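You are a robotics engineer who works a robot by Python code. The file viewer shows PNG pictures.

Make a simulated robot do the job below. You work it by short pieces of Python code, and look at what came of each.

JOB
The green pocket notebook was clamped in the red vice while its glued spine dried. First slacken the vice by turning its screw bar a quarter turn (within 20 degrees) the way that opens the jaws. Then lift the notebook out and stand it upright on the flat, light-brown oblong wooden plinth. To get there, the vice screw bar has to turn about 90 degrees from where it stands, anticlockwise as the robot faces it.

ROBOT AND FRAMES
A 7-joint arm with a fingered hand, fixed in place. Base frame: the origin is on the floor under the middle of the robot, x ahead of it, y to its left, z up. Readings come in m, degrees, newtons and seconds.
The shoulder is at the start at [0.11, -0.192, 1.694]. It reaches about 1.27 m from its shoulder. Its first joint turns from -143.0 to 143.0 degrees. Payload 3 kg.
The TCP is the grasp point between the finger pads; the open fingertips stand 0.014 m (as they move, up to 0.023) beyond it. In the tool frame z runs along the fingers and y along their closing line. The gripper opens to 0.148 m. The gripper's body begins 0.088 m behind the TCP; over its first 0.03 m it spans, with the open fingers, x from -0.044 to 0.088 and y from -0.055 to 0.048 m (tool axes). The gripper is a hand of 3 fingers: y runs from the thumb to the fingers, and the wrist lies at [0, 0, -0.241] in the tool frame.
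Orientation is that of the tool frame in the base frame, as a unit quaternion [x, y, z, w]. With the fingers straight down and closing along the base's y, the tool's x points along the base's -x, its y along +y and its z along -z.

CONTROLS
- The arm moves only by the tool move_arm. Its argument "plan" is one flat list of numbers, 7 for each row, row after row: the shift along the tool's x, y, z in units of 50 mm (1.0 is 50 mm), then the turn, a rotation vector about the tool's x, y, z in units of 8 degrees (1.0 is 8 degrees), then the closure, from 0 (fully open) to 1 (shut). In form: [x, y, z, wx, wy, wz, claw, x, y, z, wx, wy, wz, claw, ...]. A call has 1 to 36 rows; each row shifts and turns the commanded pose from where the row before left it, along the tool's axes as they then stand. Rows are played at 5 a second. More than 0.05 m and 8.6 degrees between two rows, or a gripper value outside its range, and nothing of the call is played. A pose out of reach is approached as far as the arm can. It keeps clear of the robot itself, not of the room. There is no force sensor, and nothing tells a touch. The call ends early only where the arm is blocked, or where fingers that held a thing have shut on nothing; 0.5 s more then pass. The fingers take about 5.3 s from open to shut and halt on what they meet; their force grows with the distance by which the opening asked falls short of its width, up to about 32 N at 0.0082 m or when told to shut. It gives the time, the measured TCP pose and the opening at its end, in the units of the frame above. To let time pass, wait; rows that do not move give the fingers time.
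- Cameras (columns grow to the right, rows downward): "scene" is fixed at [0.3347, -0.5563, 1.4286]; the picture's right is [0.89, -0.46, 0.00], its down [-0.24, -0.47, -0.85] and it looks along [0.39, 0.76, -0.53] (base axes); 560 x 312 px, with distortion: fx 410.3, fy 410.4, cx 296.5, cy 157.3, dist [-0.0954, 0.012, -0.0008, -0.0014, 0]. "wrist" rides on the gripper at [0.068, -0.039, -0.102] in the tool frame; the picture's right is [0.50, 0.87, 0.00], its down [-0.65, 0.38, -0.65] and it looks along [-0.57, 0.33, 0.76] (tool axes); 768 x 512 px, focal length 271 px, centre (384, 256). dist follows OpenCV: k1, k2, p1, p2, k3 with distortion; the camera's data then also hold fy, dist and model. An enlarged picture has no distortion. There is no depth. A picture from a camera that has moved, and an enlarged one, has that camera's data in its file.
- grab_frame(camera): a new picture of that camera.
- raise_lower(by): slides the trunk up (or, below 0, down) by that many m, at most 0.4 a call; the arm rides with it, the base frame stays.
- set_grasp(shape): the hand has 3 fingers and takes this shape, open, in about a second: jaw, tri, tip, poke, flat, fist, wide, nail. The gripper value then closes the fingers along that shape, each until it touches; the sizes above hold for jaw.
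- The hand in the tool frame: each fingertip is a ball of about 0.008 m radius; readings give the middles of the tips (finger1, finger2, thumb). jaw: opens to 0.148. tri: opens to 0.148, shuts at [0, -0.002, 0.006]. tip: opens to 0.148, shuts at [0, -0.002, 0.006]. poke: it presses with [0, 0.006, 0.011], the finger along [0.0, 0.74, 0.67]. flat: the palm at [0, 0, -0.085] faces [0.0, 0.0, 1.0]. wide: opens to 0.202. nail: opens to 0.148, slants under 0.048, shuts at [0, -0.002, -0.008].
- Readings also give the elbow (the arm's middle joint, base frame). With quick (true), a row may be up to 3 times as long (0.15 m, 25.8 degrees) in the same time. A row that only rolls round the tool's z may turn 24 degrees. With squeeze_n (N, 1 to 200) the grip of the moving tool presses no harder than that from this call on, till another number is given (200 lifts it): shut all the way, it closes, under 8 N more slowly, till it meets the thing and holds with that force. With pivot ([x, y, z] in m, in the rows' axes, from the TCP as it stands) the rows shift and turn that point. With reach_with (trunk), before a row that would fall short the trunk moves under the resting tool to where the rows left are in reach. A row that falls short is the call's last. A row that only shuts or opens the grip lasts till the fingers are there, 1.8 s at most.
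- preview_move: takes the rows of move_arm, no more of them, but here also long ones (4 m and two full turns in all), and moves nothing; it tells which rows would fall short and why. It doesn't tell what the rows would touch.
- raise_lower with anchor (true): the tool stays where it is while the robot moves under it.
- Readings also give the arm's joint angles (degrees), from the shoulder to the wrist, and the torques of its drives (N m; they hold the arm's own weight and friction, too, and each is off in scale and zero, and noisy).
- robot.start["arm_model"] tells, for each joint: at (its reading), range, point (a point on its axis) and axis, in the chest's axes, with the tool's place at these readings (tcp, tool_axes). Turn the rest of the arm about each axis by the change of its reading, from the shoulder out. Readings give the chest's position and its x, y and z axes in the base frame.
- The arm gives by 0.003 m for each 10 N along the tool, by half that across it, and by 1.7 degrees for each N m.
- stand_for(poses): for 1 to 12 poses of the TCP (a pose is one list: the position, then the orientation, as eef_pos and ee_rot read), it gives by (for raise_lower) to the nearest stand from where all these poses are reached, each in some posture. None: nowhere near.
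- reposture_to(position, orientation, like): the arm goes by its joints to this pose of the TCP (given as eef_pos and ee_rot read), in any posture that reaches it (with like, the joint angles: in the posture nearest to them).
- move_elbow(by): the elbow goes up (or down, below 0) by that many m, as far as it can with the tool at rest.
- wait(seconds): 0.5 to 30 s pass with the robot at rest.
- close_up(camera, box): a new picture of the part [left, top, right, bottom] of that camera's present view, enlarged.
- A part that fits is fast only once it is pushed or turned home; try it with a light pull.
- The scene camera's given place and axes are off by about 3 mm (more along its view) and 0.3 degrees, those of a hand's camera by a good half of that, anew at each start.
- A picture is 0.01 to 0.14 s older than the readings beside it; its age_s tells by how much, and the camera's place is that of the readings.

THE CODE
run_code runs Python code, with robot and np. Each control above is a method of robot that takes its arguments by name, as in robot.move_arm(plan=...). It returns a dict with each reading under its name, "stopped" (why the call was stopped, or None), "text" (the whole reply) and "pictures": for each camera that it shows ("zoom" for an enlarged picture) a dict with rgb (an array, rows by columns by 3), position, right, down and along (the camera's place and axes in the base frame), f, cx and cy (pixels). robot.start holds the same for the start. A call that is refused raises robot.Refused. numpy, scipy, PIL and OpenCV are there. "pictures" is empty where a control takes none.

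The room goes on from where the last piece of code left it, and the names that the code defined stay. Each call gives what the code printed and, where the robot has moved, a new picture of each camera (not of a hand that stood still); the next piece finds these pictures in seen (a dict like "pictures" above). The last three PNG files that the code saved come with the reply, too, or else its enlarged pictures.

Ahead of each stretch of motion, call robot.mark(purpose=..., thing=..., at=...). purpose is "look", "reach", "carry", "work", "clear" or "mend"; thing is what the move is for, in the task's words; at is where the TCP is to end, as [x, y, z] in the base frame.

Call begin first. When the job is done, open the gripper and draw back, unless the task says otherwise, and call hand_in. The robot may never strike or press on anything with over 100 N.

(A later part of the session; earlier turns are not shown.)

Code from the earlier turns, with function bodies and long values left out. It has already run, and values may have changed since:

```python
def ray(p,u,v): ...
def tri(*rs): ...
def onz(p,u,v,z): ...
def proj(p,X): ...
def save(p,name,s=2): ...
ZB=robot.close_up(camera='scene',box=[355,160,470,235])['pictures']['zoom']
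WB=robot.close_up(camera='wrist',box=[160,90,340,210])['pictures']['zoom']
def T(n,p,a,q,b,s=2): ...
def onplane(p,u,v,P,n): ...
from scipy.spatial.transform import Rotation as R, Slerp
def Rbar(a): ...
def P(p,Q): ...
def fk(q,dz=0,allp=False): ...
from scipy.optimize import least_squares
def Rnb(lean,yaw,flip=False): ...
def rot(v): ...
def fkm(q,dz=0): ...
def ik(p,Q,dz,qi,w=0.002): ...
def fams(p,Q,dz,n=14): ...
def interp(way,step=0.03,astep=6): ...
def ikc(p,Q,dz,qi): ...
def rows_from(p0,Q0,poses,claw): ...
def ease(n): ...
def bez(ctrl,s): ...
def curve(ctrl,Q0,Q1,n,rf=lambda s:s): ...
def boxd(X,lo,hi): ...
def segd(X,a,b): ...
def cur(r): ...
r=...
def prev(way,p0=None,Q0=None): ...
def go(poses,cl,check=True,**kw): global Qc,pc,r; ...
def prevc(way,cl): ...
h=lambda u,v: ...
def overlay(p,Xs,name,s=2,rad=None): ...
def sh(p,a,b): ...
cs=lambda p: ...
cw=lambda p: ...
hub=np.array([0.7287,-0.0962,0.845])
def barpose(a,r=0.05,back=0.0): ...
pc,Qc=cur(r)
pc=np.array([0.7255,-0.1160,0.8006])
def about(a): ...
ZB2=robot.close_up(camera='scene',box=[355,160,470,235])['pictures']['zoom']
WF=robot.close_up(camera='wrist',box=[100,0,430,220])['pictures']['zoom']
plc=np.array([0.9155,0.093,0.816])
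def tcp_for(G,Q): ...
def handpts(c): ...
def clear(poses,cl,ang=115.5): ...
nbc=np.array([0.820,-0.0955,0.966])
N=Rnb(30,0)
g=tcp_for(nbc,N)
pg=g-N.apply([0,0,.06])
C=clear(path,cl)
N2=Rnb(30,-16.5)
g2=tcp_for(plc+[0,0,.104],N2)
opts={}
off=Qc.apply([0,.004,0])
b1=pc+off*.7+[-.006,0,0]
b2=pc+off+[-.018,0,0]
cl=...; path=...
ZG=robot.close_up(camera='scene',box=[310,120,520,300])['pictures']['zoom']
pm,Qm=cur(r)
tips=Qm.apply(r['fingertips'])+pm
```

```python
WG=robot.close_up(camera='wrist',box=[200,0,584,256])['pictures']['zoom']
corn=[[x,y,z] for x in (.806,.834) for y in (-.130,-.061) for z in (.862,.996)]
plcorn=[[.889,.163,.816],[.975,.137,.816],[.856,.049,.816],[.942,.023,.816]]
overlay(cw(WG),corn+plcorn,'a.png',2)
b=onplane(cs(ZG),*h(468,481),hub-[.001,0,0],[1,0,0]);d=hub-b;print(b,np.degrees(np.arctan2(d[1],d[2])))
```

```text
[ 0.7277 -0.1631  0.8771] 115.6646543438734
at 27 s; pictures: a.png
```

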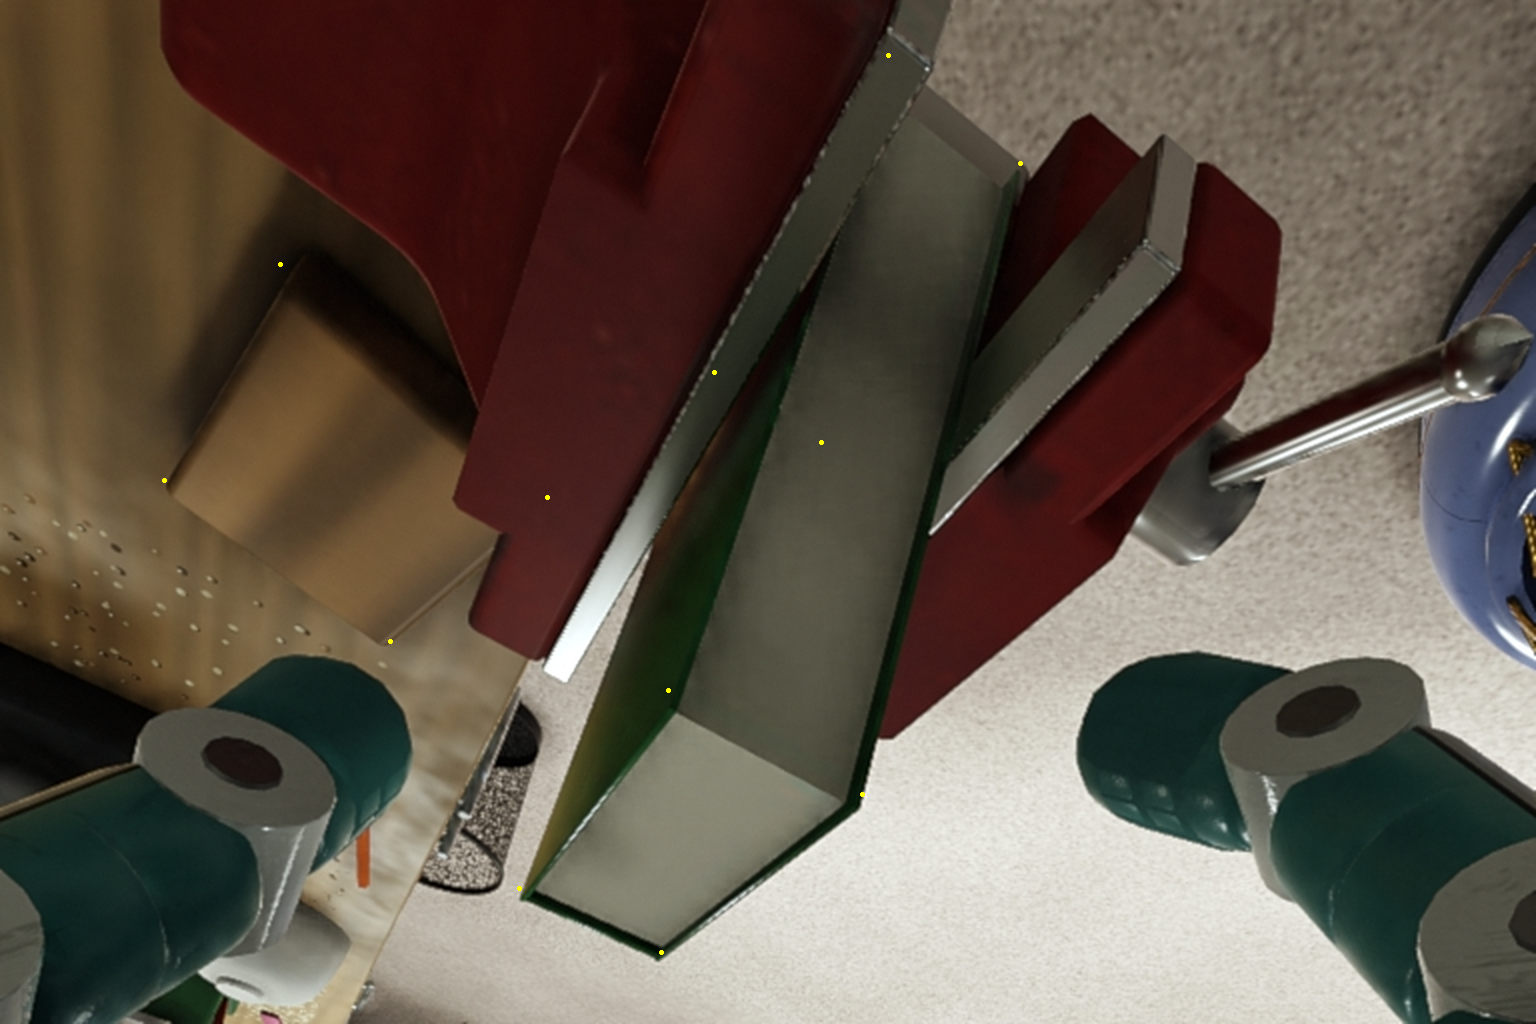

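```python
tc=[T('top',cs(ZB2),a,cw(WG),h(*b)) for a,b in [((440,89),(658,960)),((646,242),(861,808)),((740,210),(672,708)),((532,60),(521,899))]]
print(np.mean(tc,0))
print('wrist-wrist top',tri(ray(cw(WF),*h(82,160)),ray(cw(WG),*h(658,960))))
print('wrist-wrist bottom',tri(ray(cw(WF),*h(1269,835)),ray(cw(WG),*h(1027,170))))
print('plinth RL',tri(ray(cw(WB),378,482),ray(cw(WG),*h(168,490))))
print('plinth FL',tri(ray(cw(WB),493,347),ray(cw(WG),*h(381,639))))
print('chip',tri(ray(cw(WB),605,380),ray(cw(WG),*h(381,664))))
print('plinth RR',onz(cw(WG),*h(287,287),.815))
nbc=np.r_[np.mean(tc,0)[:2],0.966]
g=tcp_for(nbc,N);print(g)
down=curve([pc,g],Qc,N,6)
lift=curve([g,g+[0,0,.082]],N,N,9)
for yaw in (-16.5,-40):
    N2=Rnb(30,yaw);g2=tcp_for(plc+[0,0,.104],N2)
    top_=g+[0,0,.082]
    carry=curve([top_,top_+[.02,.08,.004],g2+[0,0,.14],g2+[0,0,.02]],N,N2,16)
    print(yaw,prevc(down+[(g,N)]*2+lift+carry+[(g2,N2)],[.42]*6+[1]*28))
```

```text
top [ 0.806  -0.0631  0.9969] [0.0017 0.0017]
top [ 0.806  -0.1322  0.9977] [0.0016 0.0016]
top [ 0.8329 -0.1325  0.9978] [0.0018 0.0018]
top [ 0.8329 -0.0641  0.9975] [0.0016 0.0016]
[ 0.8194 -0.098   0.9975]
wrist-wrist top (array([ 0.8054, -0.0583,  0.9964]), [0.00011889017057993654, 0.00011889017058004427])
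wrist-wrist bottom (array([ 0.8045, -0.1295,  0.8624]), [0.0004785024987092491, 0.0004785024987092591])
plinth RL (array([0.9717, 0.1375, 0.8174]), [0.0015013622177231052, 0.0015013622177230332])
plinth FL (array([0.8907, 0.1631, 0.8158]), [0.0019618068096777675, 0.0019618068096778967])
chip (array([0.8905, 0.2042, 0.8006]), [0.0017086002924697951, 0.0017086002924700232])
plinth RR [0.9403 0.03   0.815 ]
[ 0.8121 -0.101   0.9712]
-16.5 every row is in reach
-40 every row is in reach
at 27 s; pictures: scene, wrist
```

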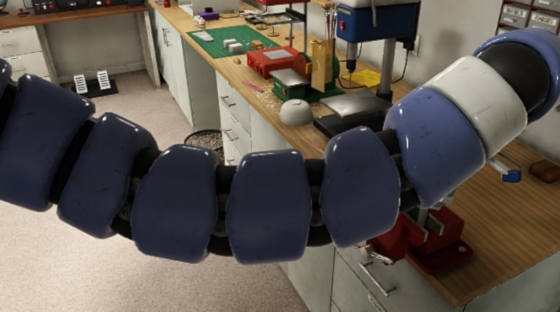

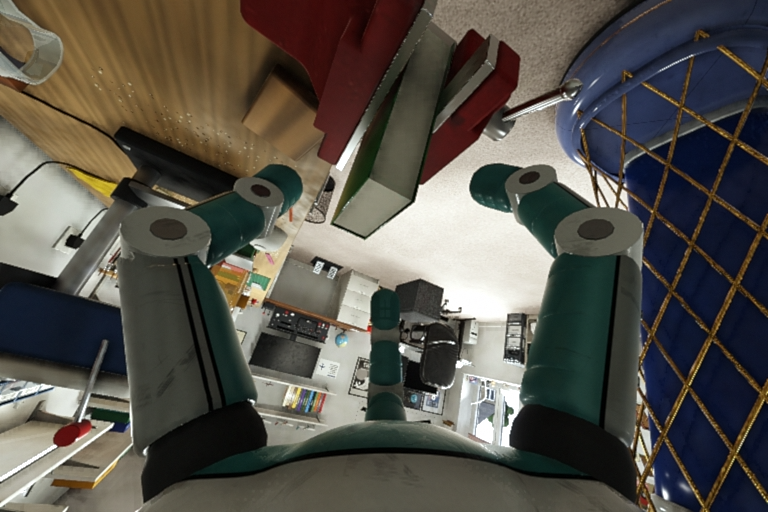

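```python
pc=np.array([0.8128,-0.1292,1.0233])
nbc=np.array([0.819,-0.095,0.966]);g=tcp_for(nbc,N)
robot.mark(purpose='reach',thing='green pocket notebook',at=[float(v) for v in g])
go(curve([pc,g],Qc,N,6)+[(g,N)]*2,[.42]*4+[.5]*2+[1,1],squeeze_n=16)
WH=robot.close_up(camera='wrist',box=[140,0,680,360])['pictures']['zoom']
corn=[[x,y,z] for x in (.8055,.8325) for y in (-.130,-.060) for z in (.862,.9965)]
overlay(cw(WH),corn,'a.png',2)
```

```text
max step 0.25 0.0
t: 31.7
eef_pos: [0.8117, -0.098, 0.9705]
ee_rot: [0.684, -0.681, -0.186, -0.183]
finger_gap: 0.0333
shape: jaw
fingertips: [[0.01, 0.0101, 0.0032], [-0.0124, 0.0098, 0.0012], [-0.0004, -0.0282, 0.0062]]
joint angles: [-22.4, 15.2, 25.8, 15.7, 70.6, -37.6, -167.4]
joint torques: [0.05, 21.38, 5.0, 3.19, 1.11, -0.03, 0.16]
elbow: [0.5552, -0.2798, 1.1764]
joints allow a turn about the tool's z of: [350.0, 0.0]
trunk travel left (down, up): [-0.662, 0.228]
chest position: [0.0024, -0.0023, 1.4598]
chest axes: [[1.0, 0.0, -0.0019], [0.0, 1.0, 0.0014], [0.0019, -0.0014, 1.0]]
err mm [ 0.   0.  -0.7] deg [0.25 0.17 0.3 ]
at 32 s; pictures: scene, wrist, a.png
```

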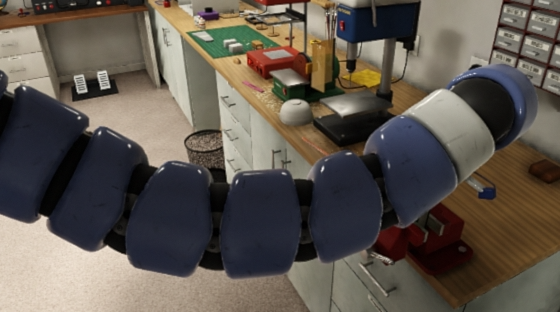

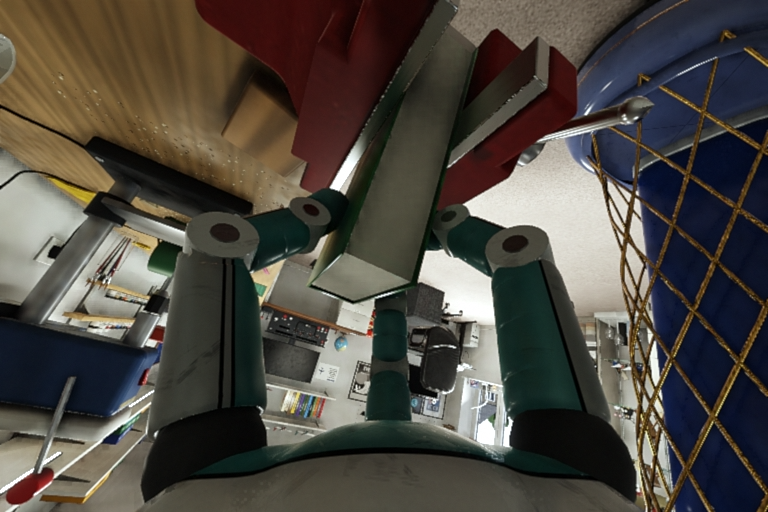

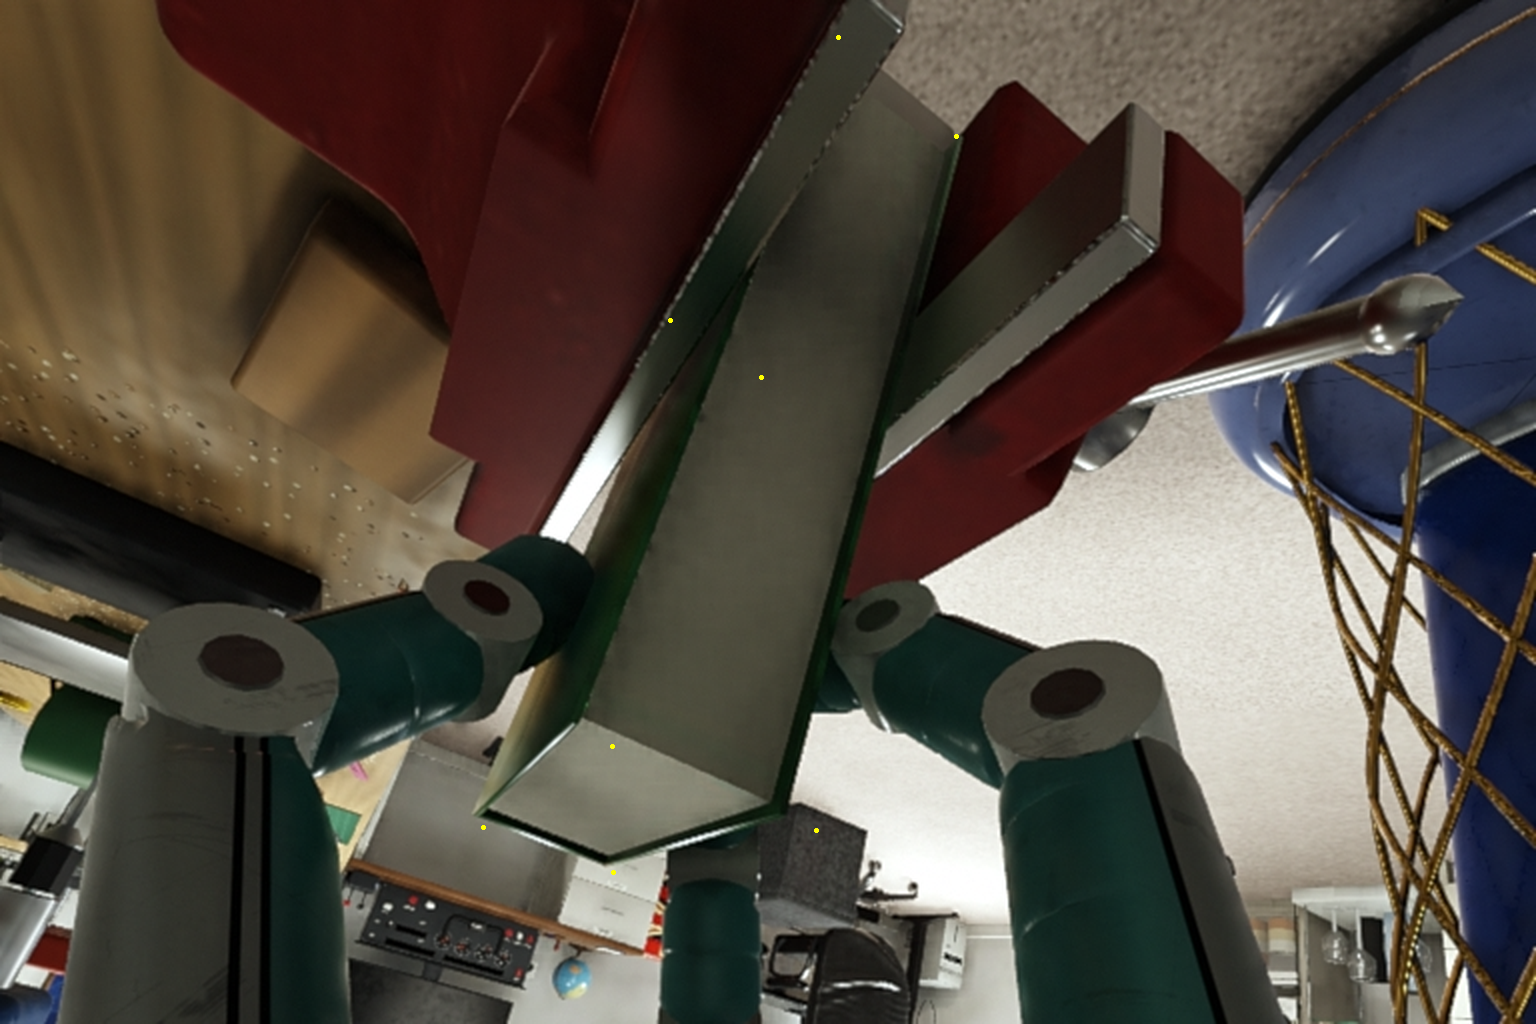

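```python
def nbmodel(t=.0275,w=.070,H=.134):
    return {'tf+':[-t/2,w/2,H],'tf-':[-t/2,-w/2,H],'tr-':[t/2,-w/2,H],'tr+':[t/2,w/2,H],'bf-':[-t/2,-w/2,0],'br-':[t/2,-w/2,0],'br+':[t/2,w/2,0],'bf+':[-t/2,w/2,0]}
def fit(obs,x0,M=nbmodel()):
    def f(x):
        Q=R.from_rotvec(x[3:6]);return np.concatenate([proj(p,Q.apply(M[k])+x[:3])-np.array(uv)/2 for p,k,uv in obs])
    s=least_squares(f,x0,x_scale=[.01]*3+[.1]*3);print('base',s.x[:3],'rpy',R.from_rotvec(s.x[3:]).as_euler('xyz',degrees=True).round(1),'res',np.abs(s.fun).max().round(1));return s.x
x0=np.array([.819,-.095,.862,0,0,0])
c=cw(WG);fit([(c,'tf+',(658,960)),(c,'tf-',(861,808)),(c,'tr-',(672,708)),(c,'tr+',(521,899)),(c,'bf-',(1027,170))],x0)
c=cw(WH);fit([(c,'tf+',(606,865)),(c,'tf-',(787,813)),(c,'tr-',(578,717)),(c,'tr+',(474,815)),(c,'bf-',(962,140))],x0)
```

```text
base [ 0.8187 -0.0957  0.8633] rpy [-0.5  0.2 -0.1] res 0.5
base [ 0.8169 -0.0945  0.8611] rpy [-0.1  2.2  1.7] res 0.8
at 32 s; pictures: none, as the robot has not moved
```

```python
N2=Rnb(30,-16.5);g2=tcp_for(plc+[0,0,.104],N2)
robot.mark(purpose='carry',thing='green pocket notebook',at=[float(v) for v in g2])
go(curve([pc,pc+[0,0,.04],pc+[.002,0,.084]],N,N,10),1.0)
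WI=robot.close_up(camera='wrist',box=[140,0,680,360])['pictures']['zoom']
save(WI,'a.png')
```

```text
max step 0.21 0.0
t: 34.3
eef_pos: [0.8126, -0.0982, 1.0541]
ee_rot: [0.684, -0.681, -0.187, -0.183]
finger_gap: 0.0322
shape: jaw
fingertips: [[0.0057, 0.011, 0.0016], [-0.0087, 0.01, 0.0016], [-0.0004, -0.0282, 0.0062]]
joint angles: [-33.9, 17.2, 34.3, 13.4, 76.6, -39.4, -168.4]
joint torques: [0.24, 21.2, 6.79, 4.68, 1.38, 0.15, 0.09]
elbow: [0.5586, -0.2678, 1.2463]
joints allow a turn about the tool's z of: [340.0, 0.0]
trunk travel left (down, up): [-0.662, 0.228]
chest position: [0.0027, -0.0023, 1.4594]
chest axes: [[1.0, -0.0001, -0.0021], [0.0001, 1.0, 0.0014], [0.0021, -0.0014, 1.0]]
err mm [-1.1 -0.2 -1.1] deg [0.33 0.25 0.32]
at 34 s; pictures: scene, wrist, a.png
```

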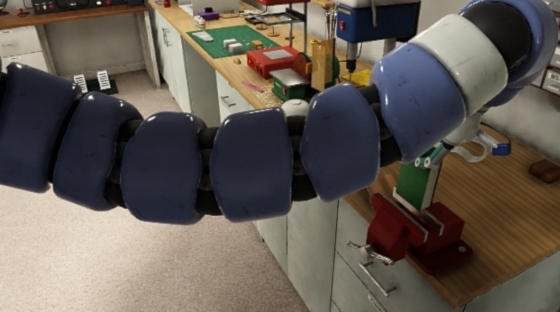

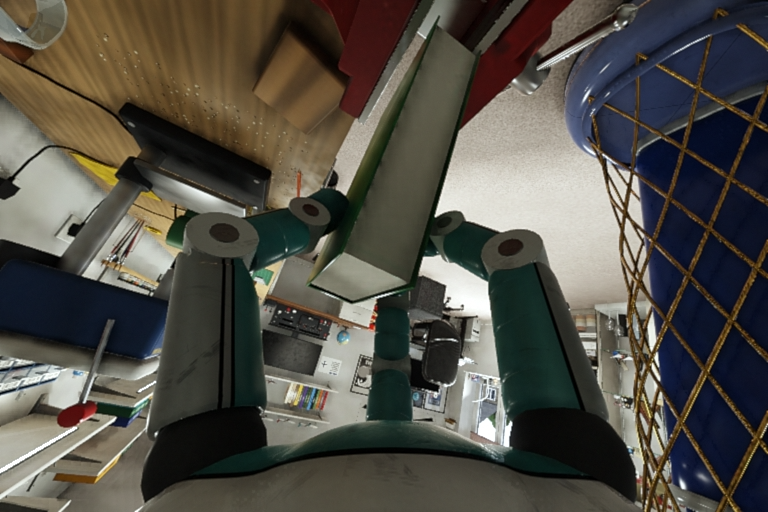

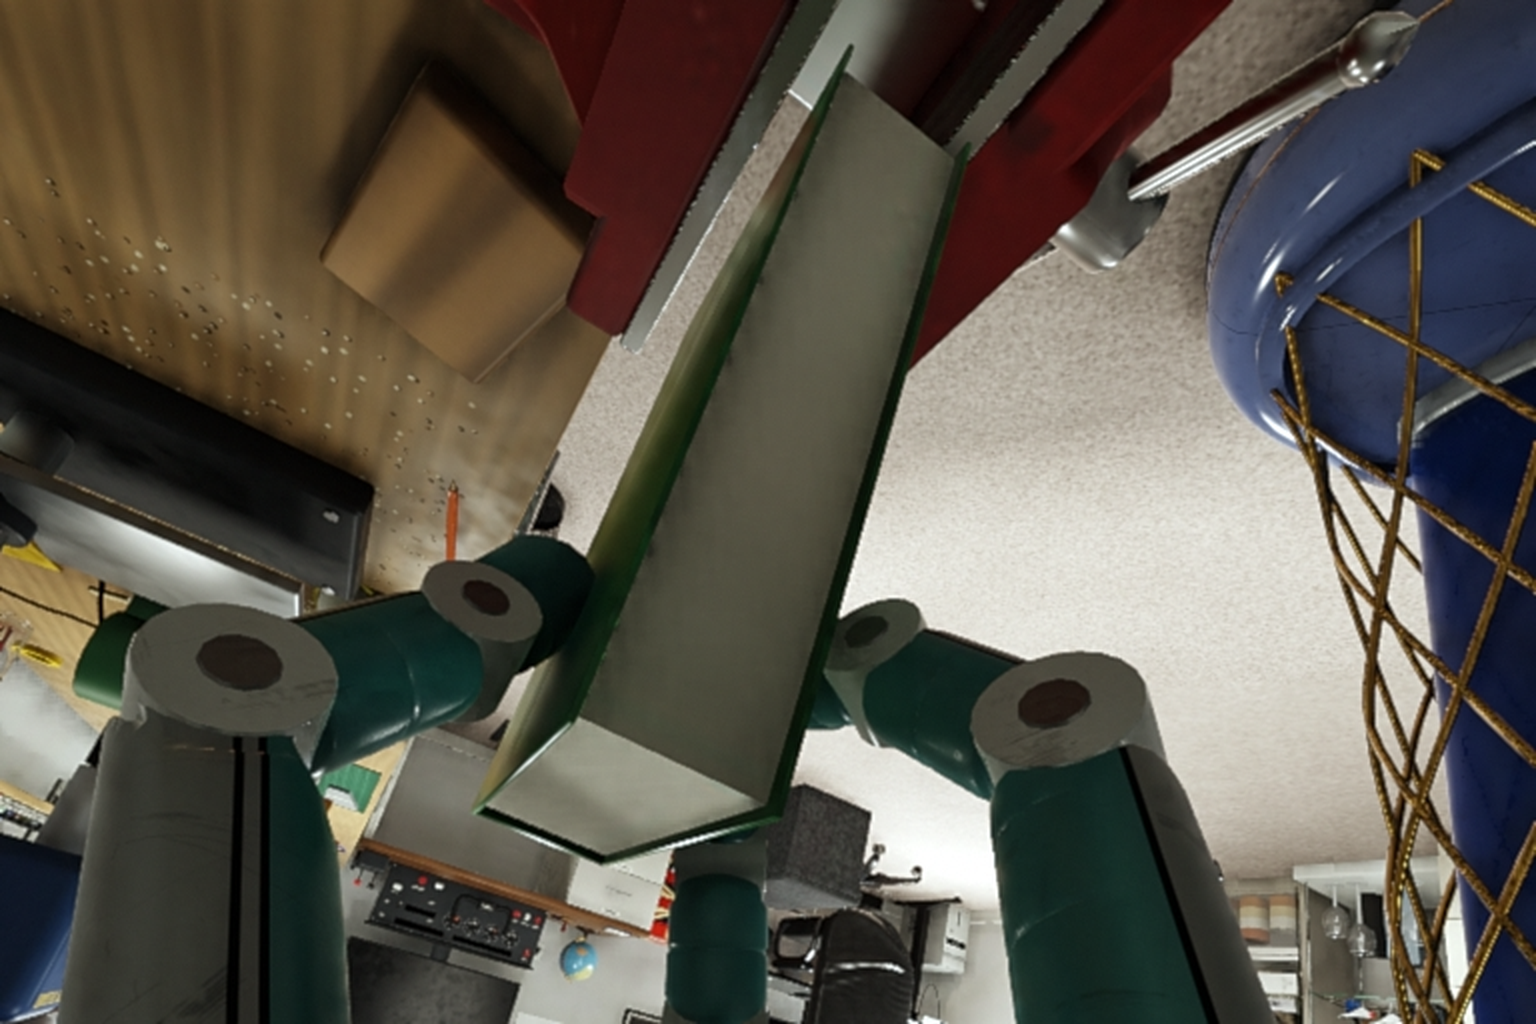

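```python
c=cw(WI);x=fit([(c,'tf+',(602,863)),(c,'tf-',(783,817)),(c,'tr-',(574,719)),(c,'tr+',(472,813)),(c,'bf-',(971,145)),(c,'br-',(850,44))],x0+[0,0,.084,0,0,0])
pm,Qm=cur(r)
Qb=R.from_rotvec(x[3:])*R.from_euler('xyz',[-.3,.1,0],degrees=True).inv()
relQ=Qm.inv()*Qb;relp=Qm.inv().apply(x[:3]-pm)
RL=tri(ray(cw(WB),378,482),ray(cw(WI),*h(323,258)),ray(cs(ZB),*h(380,114)));FL=tri(ray(cw(WB),493,347),ray(cw(WI),*h(474,380)),ray(cs(ZB),*h(130,140)))
print(RL,FL,onz(cw(WI),*h(415,82),.815))
plc=np.array([0.9145,0.095,0.816])
def place(z,yaw=-16.5):
    Q=R.from_euler('z',yaw,degrees=True)*relQ.inv();return plc+[0,0,z]-Q.apply(relp),Q
p2,Q2=place(0.02)
carry=curve([pc,pc+[.02,.09,.004],p2+[0,0,.13],p2],Qc,Q2,18)
M=nbmodel()
for p,Q in carry:
    B=Q.apply(relp+relQ.apply([M[k] for k in ('bf-','br-','br+','bf+')]))+p
    print(p,boxd(B,[.783,-.167,.8],[.875,-.02,.925]).min().round(3),boxd(B,[.83,-.15,.8],[.95,-.04,.90]).min().round(3),boxd(B,[.83,-.2,.79],[.95,.01,.82]).min().round(3))
p3,_=place(0)
print(prevc(carry+curve([p2,p3],Q2,Q2,4)+curve([p3,p3-Q2.apply([0,0,.12])],Q2,Q2,6),1.0))
```

```text
base [ 0.8167 -0.0951  0.9452] rpy [-0.5  3.   1.5] res 1.1
(array([0.9712, 0.1363, 0.8161]), [0.0008560934569570867, 0.001668718906390311, 0.002207474793380076]) (array([0.8903, 0.162 , 0.8154]), [0.001478199703378312, 0.0010479447241119645, 0.0020336379367150987]) [0.9388 0.0297 0.815 ]
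[ 0.8156 -0.0899  1.0556] 0.021 0.046 0.126
[ 0.8185 -0.0793  1.0561] 0.021 0.046 0.126
[ 0.8225 -0.0664  1.0568] 0.022 0.048 0.127
[ 0.8276 -0.0517  1.0574] 0.023 0.048 0.128
[ 0.8339 -0.0357  1.0578] 0.024 0.049 0.128
[ 0.8412 -0.0187  1.0577] 0.024 0.049 0.128
[ 0.8493 -0.0013  1.0566] 0.023 0.048 0.128
[0.8579 0.0157 1.0542] 0.02 0.05 0.125
[0.8665 0.032  1.0501] 0.025 0.056 0.121
[0.8748 0.0469 1.044 ] 0.037 0.063 0.115
[0.8825 0.0601 1.0357] 0.049 0.07 0.108
[0.8892 0.0711 1.0252] 0.061 0.077 0.1
[0.8947 0.0798 1.0128] 0.07 0.084 0.091
[0.8988 0.0862 0.9989] 0.077 0.09 0.081
[0.9016 0.0906 0.9841] 0.082 0.094 0.071
[0.9033 0.0931 0.9694] 0.085 0.096 0.062
[0.9041 0.0942 0.9558] 0.086 0.097 0.055
[0.9043 0.0945 0.9445] 0.087 0.098 0.05
every row is in reach
at 34 s; pictures: scene, wrist
```

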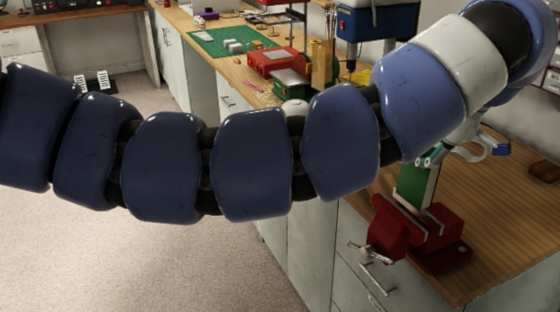

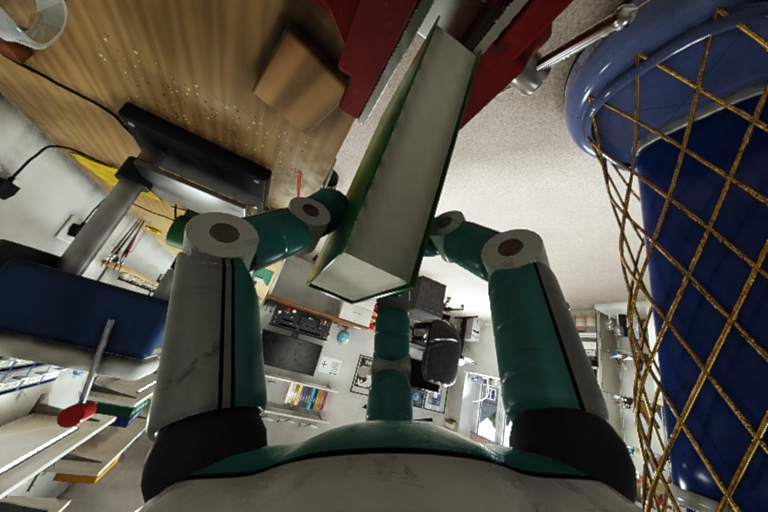

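```python
print(clear([(p3,Q2)],[.5]))
robot.mark(purpose='carry',thing='green pocket notebook',at=[float(v) for v in p3])
go(carry,1.0)
WJ=robot.close_up(camera='wrist',box=[140,0,680,360])['pictures']['zoom']
save(WJ,'a.png')
ZH=robot.close_up(camera='scene',box=[330,125,460,215])['pictures']['zoom'];save(ZH,'b.png')
```

```text
[[0.1646 0.1622 0.093  0.0461 0.0522]]
max step 0.39 0.16
t: 38.5
eef_pos: [0.9032, 0.0948, 0.9462]
ee_rot: [-0.573, 0.775, 0.142, 0.226]
finger_gap: 0.0326
shape: jaw
fingertips: [[0.0065, 0.0093, 0.0009], [-0.0093, 0.0101, 0.0013], [-0.0004, -0.0282, 0.0062]]
joint angles: [-40.5, 18.8, 22.3, 10.1, 50.4, -29.4, -153.1]
joint torques: [-0.39, 28.87, 4.35, 4.53, 1.1, 0.74, 0.15]
elbow: [0.5886, -0.0998, 1.1876]
joints allow a turn about the tool's z of: [360.0, -20.0]
trunk travel left (down, up): [-0.662, 0.228]
chest position: [0.004, -0.0005, 1.4591]
chest axes: [[1.0, 0.0, -0.0023], [0.0, 1.0, 0.0007], [0.0023, -0.0007, 1.0]]
err mm [-1.1  0.3  1.7] deg [0.41 0.3  0.  ]
at 39 s; pictures: scene, wrist, a.png, b.png
```

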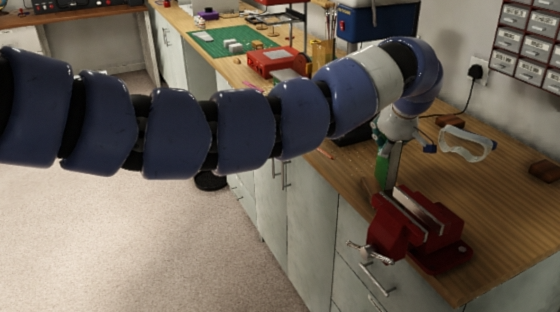

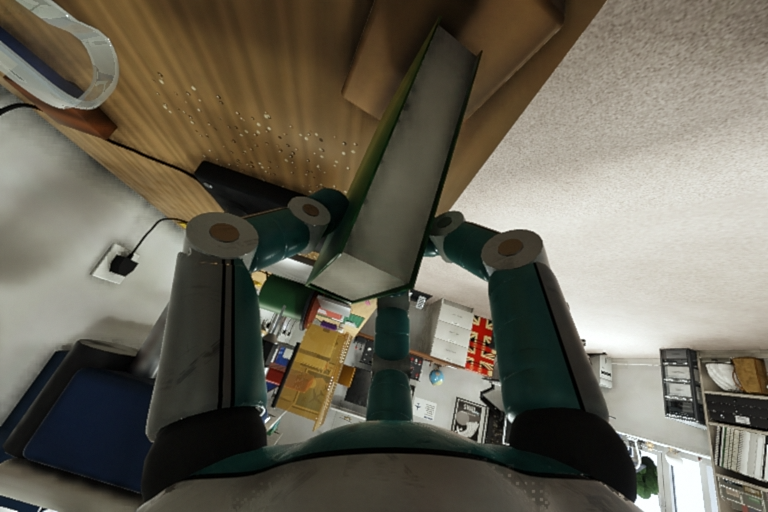

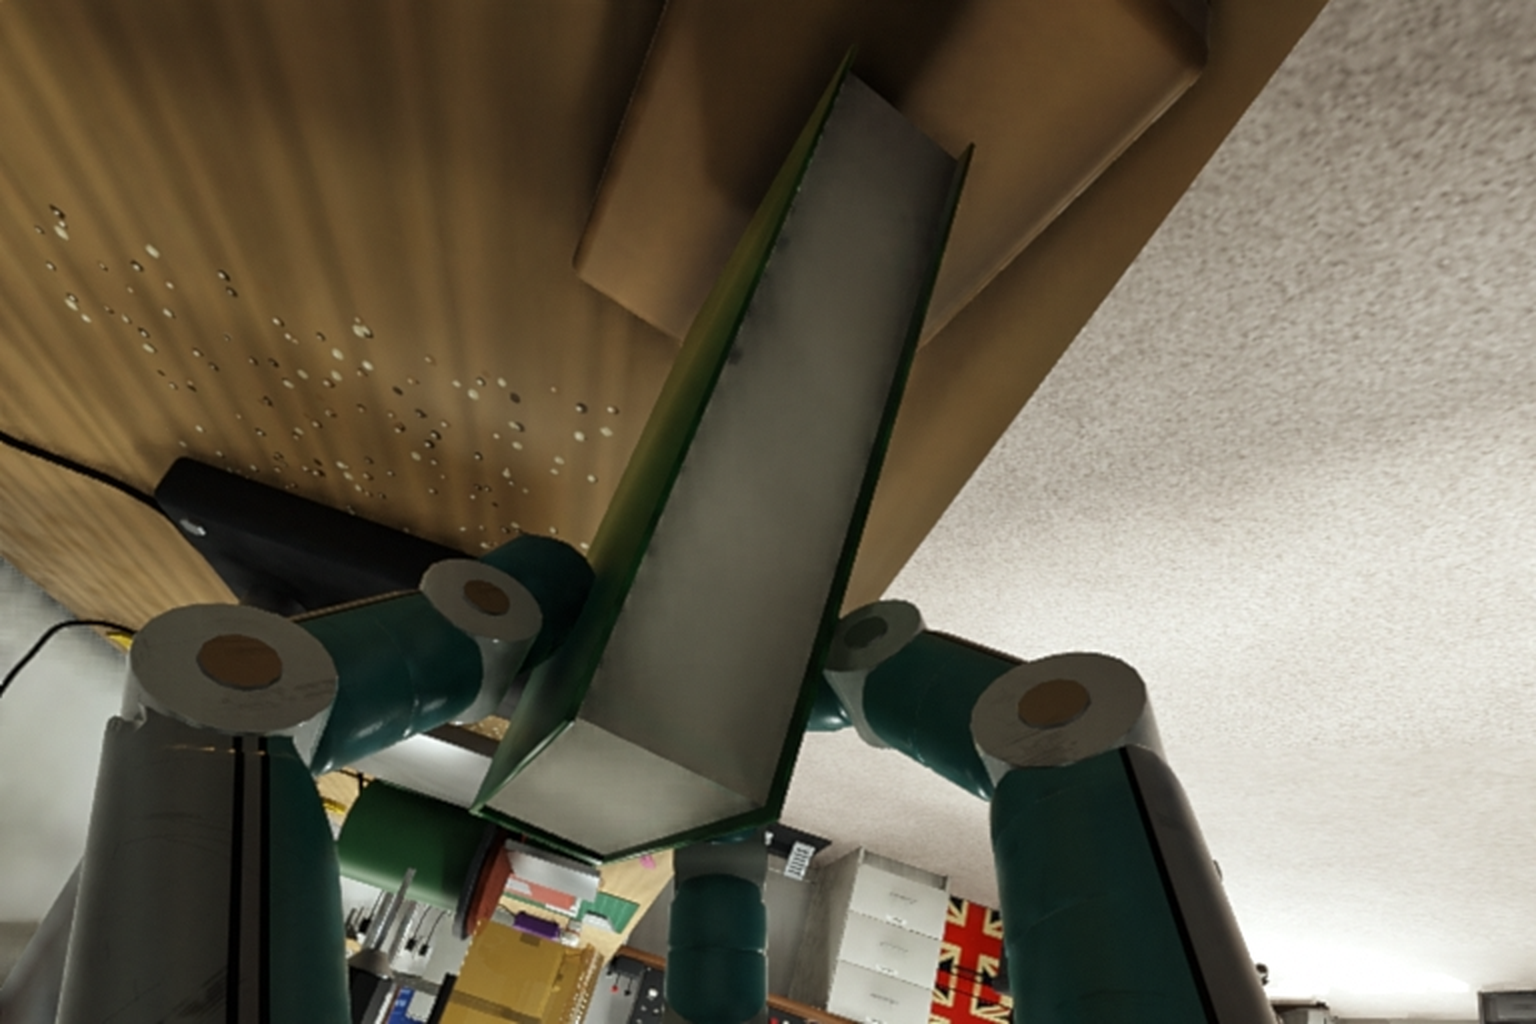

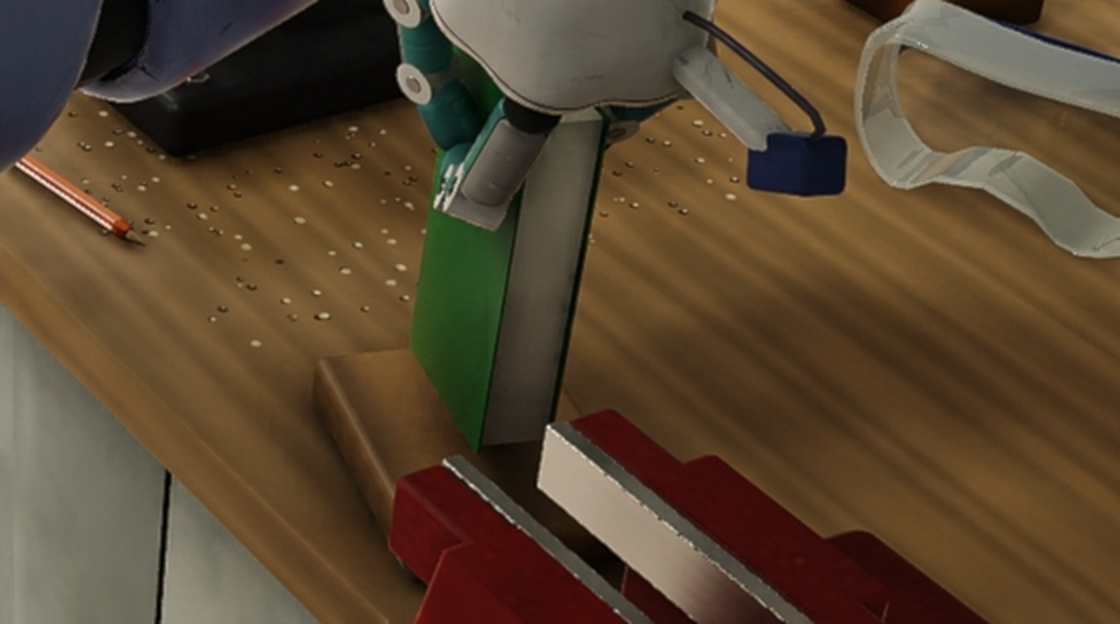

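```python
c=cw(WJ);x=fit([(c,'tf+',(600,863)),(c,'tf-',(780,819)),(c,'tr-',(571,718)),(c,'tr+',(470,811)),(c,'bf-',(974,145)),(c,'br-',(852,44))],np.r_[plc+[0,0,.02],0,0,-.29])
print('RL',tri(ray(cw(WB),378,482),ray(c,*h(579,276))),tri(ray(cw(WI),*h(323,258)),ray(c,*h(579,276))))
for z in (.812,.816,.820):
    a=onz(c,*h(579,276),z);b=onz(c,*h(1203,66),z);print(z,a,b,np.linalg.norm(a-b).round(4),(a+b)/2)
a=onz(cw(WB),378,482,.816);b=onz(cw(WB),185,104,.816);print(a,b,np.linalg.norm(a-b))
print('bf- scene',onplane(cs(ZH),*h(477,453),R.from_rotvec(x[3:]).apply(M['bf-'])+x[:3],[0,1,0]),R.from_rotvec(x[3:]).apply(M['bf-'])+x[:3])
```

```text
base [0.9126 0.0959 0.8364] rpy [ -0.2   0.9 -16.5] res 0.7
RL (array([0.9703, 0.1378, 0.8184]), [0.0010237731080487444, 0.001023773108048384]) (array([0.9753, 0.1511, 0.8043]), [0.0008910228897803366, 0.0008910228897802645])
0.812 [0.9735 0.1443 0.812 ] [0.8545 0.0548 0.812 ] 0.1489 [0.914  0.0995 0.812 ]
0.816 [0.9721 0.1408 0.816 ] [0.8557 0.0532 0.816 ] 0.1457 [0.9139 0.097  0.816 ]
0.82 [0.9707 0.1372 0.82  ] [0.8568 0.0515 0.82  ] 0.1425 [0.9138 0.0944 0.82  ]
[0.9709 0.1371 0.816 ] [0.8553 0.0497 0.816 ] 0.14493830935145416
bf- scene [0.8915 0.0662 0.8329] [0.8895 0.0662 0.8367]
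at 39 s; pictures: none, as the robot has not moved
```

```python
fix=R.from_rotvec(R.from_euler('z',-16.5,degrees=True).apply([0,np.radians(-0.7),0]))
p3=pc+[0,0,-.021];Q3=fix*Qc
robot.mark(purpose='carry',thing='green pocket notebook',at=[float(v) for v in p3])
rv=(Qc.inv()*Q3).as_rotvec()
go([(pc+(p3-pc)*s,Qc*R.from_rotvec(rv*s)) for s in (.2,.45,.68,.83,.93,1)],1.0)
WK=robot.close_up(camera='wrist',box=[140,0,680,360])['pictures']['zoom']
save(WK,'a.png')
ZI=robot.close_up(camera='scene',box=[330,125,460,215])['pictures']['zoom'];save(ZI,'b.png')
```

```text
max step 0.1 0.02
t: 40.3
eef_pos: [0.9042, 0.095, 0.9274]
ee_rot: [-0.576, 0.772, 0.137, 0.231]
finger_gap: 0.0328
shape: jaw
fingertips: [[0.0065, 0.0093, 0.0009], [-0.0093, 0.0101, 0.0013], [-0.0004, -0.0282, 0.0062]]
joint angles: [-39.4, 18.5, 21.3, 10.0, 49.7, -28.5, -154.3]
joint torques: [1.31, 10.07, 3.22, -4.15, -0.14, -1.31, 0.12]
elbow: [0.5884, -0.1017, 1.1741]
joints allow a turn about the tool's z of: [360.0, -20.0]
trunk travel left (down, up): [-0.662, 0.228]
chest position: [0.0018, -0.0004, 1.4588]
chest axes: [[1.0, 0.0, -0.0015], [0.0, 1.0, 0.0007], [0.0015, -0.0007, 1.0]]
err mm [-0.1  0.5  3.9] deg [0.46 0.07 0.26]
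at 40 s; pictures: scene, wrist, a.png, b.png
```

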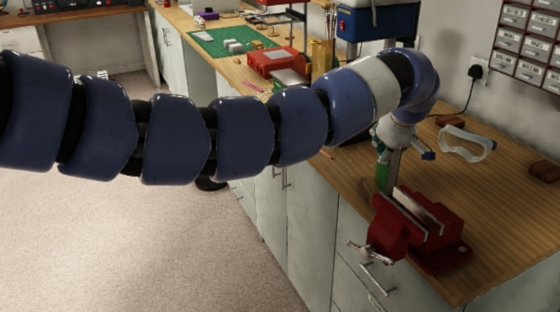

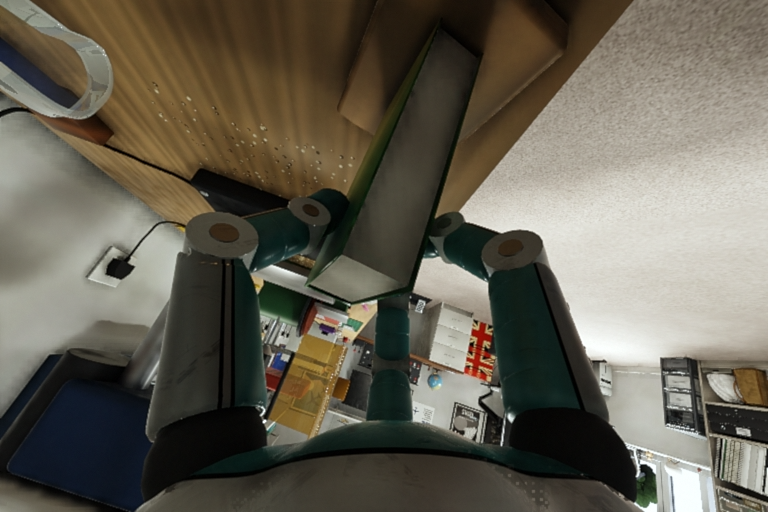

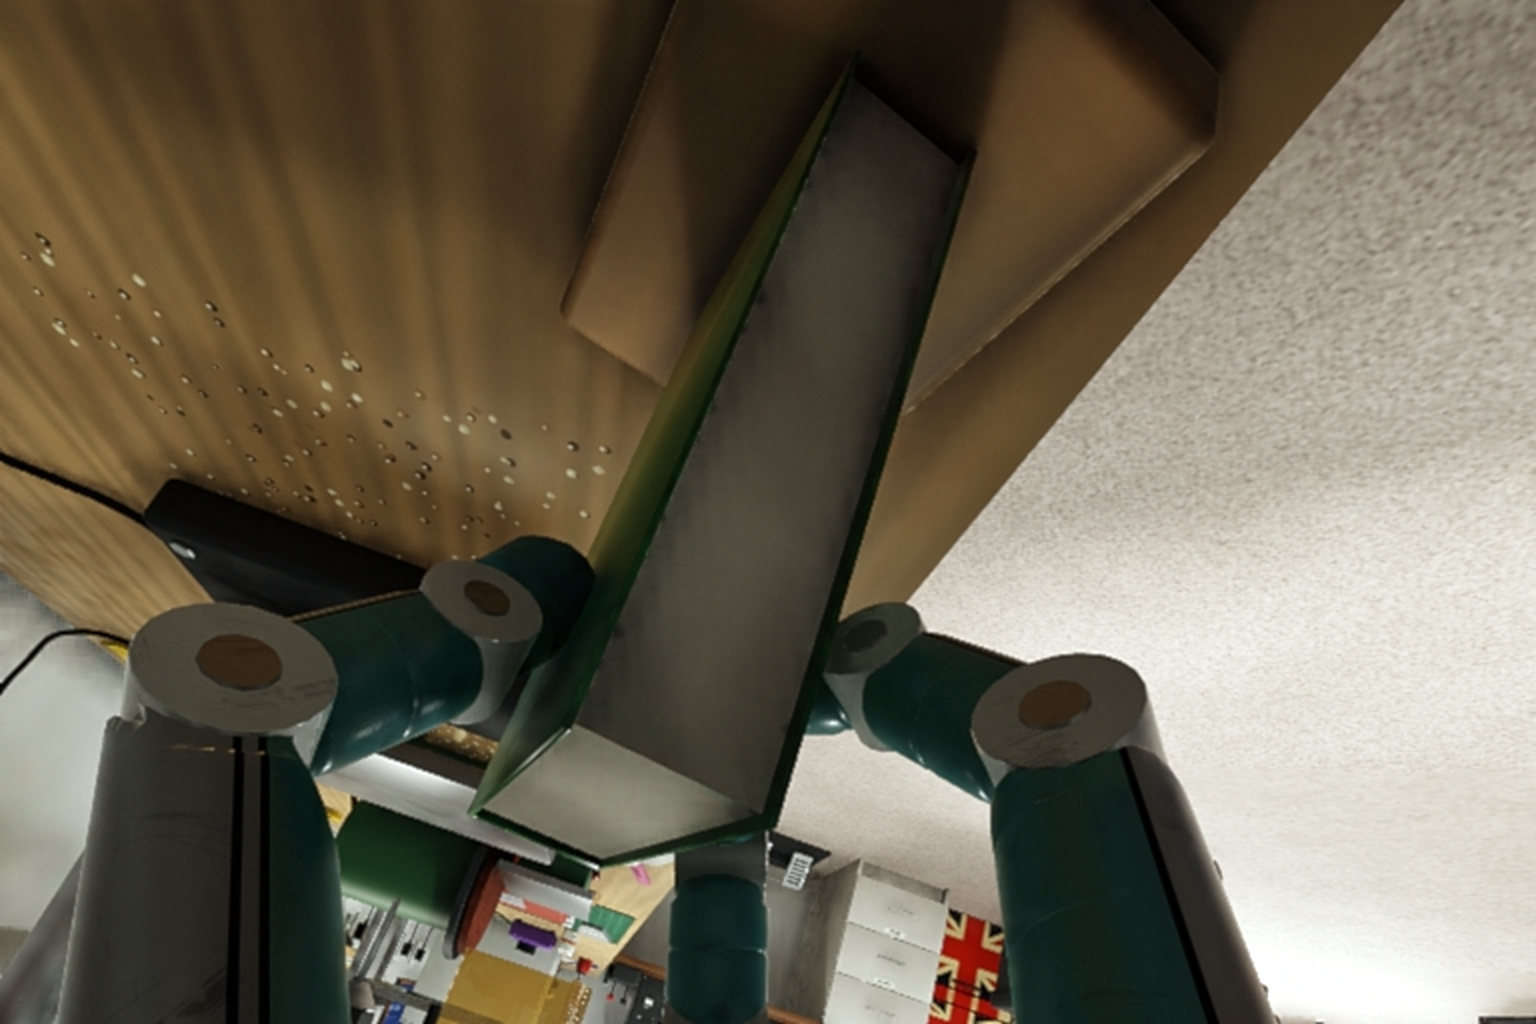

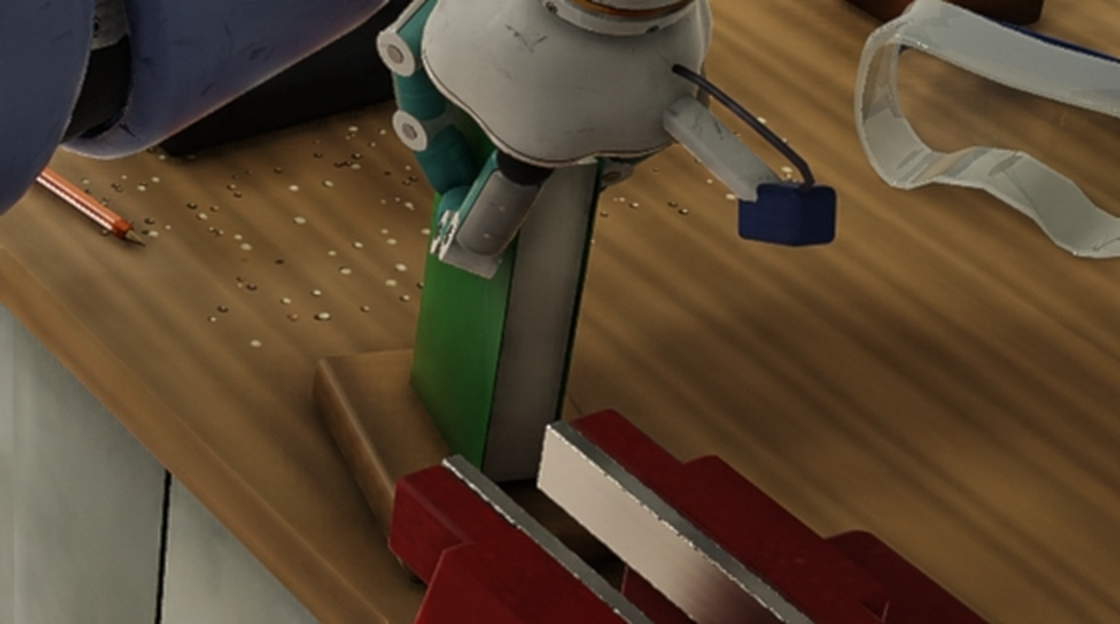

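```python
pe=pc-Qc.apply([0,0,.125])
back=curve([pc,pe],Qc,Qc,9)
print(prevc([(pc,Qc)]*2+back,0.42))
robot.mark(purpose='clear',thing='green pocket notebook',at=[float(v) for v in pe])
go([(pc,Qc)]*2,0.42,check=False)
if r['finger_gap']>0.075: go(back,0.42)
WL=robot.close_up(camera='wrist',box=[200,0,584,256])['pictures']['zoom'];save(WL,'a.png')
ZJ=robot.close_up(camera='scene',box=[310,125,490,290])['pictures']['zoom'];save(ZJ,'b.png')
```

```text
every row is in reach
max step 0.0 0.0
t: 41.8
eef_pos: [0.9041, 0.0952, 0.9231]
ee_rot: [-0.575, 0.774, 0.137, 0.229]
finger_gap: 0.0857
shape: jaw
fingertips: [[0.0442, 0.0249, 0.0056], [-0.0434, 0.0245, 0.0058], [-0.0001, -0.0509, 0.0055]]
joint angles: [-39.4, 18.4, 21.2, 9.9, 49.6, -28.4, -154.3]
joint torques: [0.14, 23.52, 3.92, 4.92, 0.89, 0.03, 0.11]
elbow: [0.587, -0.1005, 1.1744]
joints allow a turn about the tool's z of: [360.0, -20.0]
trunk travel left (down, up): [-0.662, 0.228]
chest position: [0.0039, -0.0016, 1.4593]
chest axes: [[1.0, 0.0, -0.0021], [0.0, 1.0, 0.0007], [0.0021, -0.0007, 1.0]]
err mm [-0.2  0.7 -0.4] deg [0.33 0.32 0.07]
max step 0.35 0.0
t: 44.2
eef_pos: [0.8779, 0.0335, 1.0313]
ee_rot: [-0.575, 0.774, 0.137, 0.229]
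finger_gap: 0.086
shape: jaw
fingertips: [[0.0442, 0.0249, 0.0056], [-0.0439, 0.0251, 0.0059], [-0.0001, -0.0509, 0.0055]]
joint angles: [-36.1, 16.9, 26.9, 15.5, 62.6, -33.7, -143.9]
joint torques: [0.6, 21.13, 4.43, 4.21, 0.78, 0.25, 0.07]
elbow: [0.5764, -0.177, 1.211]
joints allow a turn about the tool's z of: [320.0, -30.0]
trunk travel left (down, up): [-0.662, 0.228]
chest position: [0.0038, -0.002, 1.4589]
chest axes: [[1.0, 0.0, -0.002], [0.0, 1.0, 0.0009], [0.002, -0.0009, 1.0]]
err mm [-1.1 -2.3  0.4] deg [0.33 0.32 0.07]
at 44 s; pictures: scene, wrist, a.png, b.png
```

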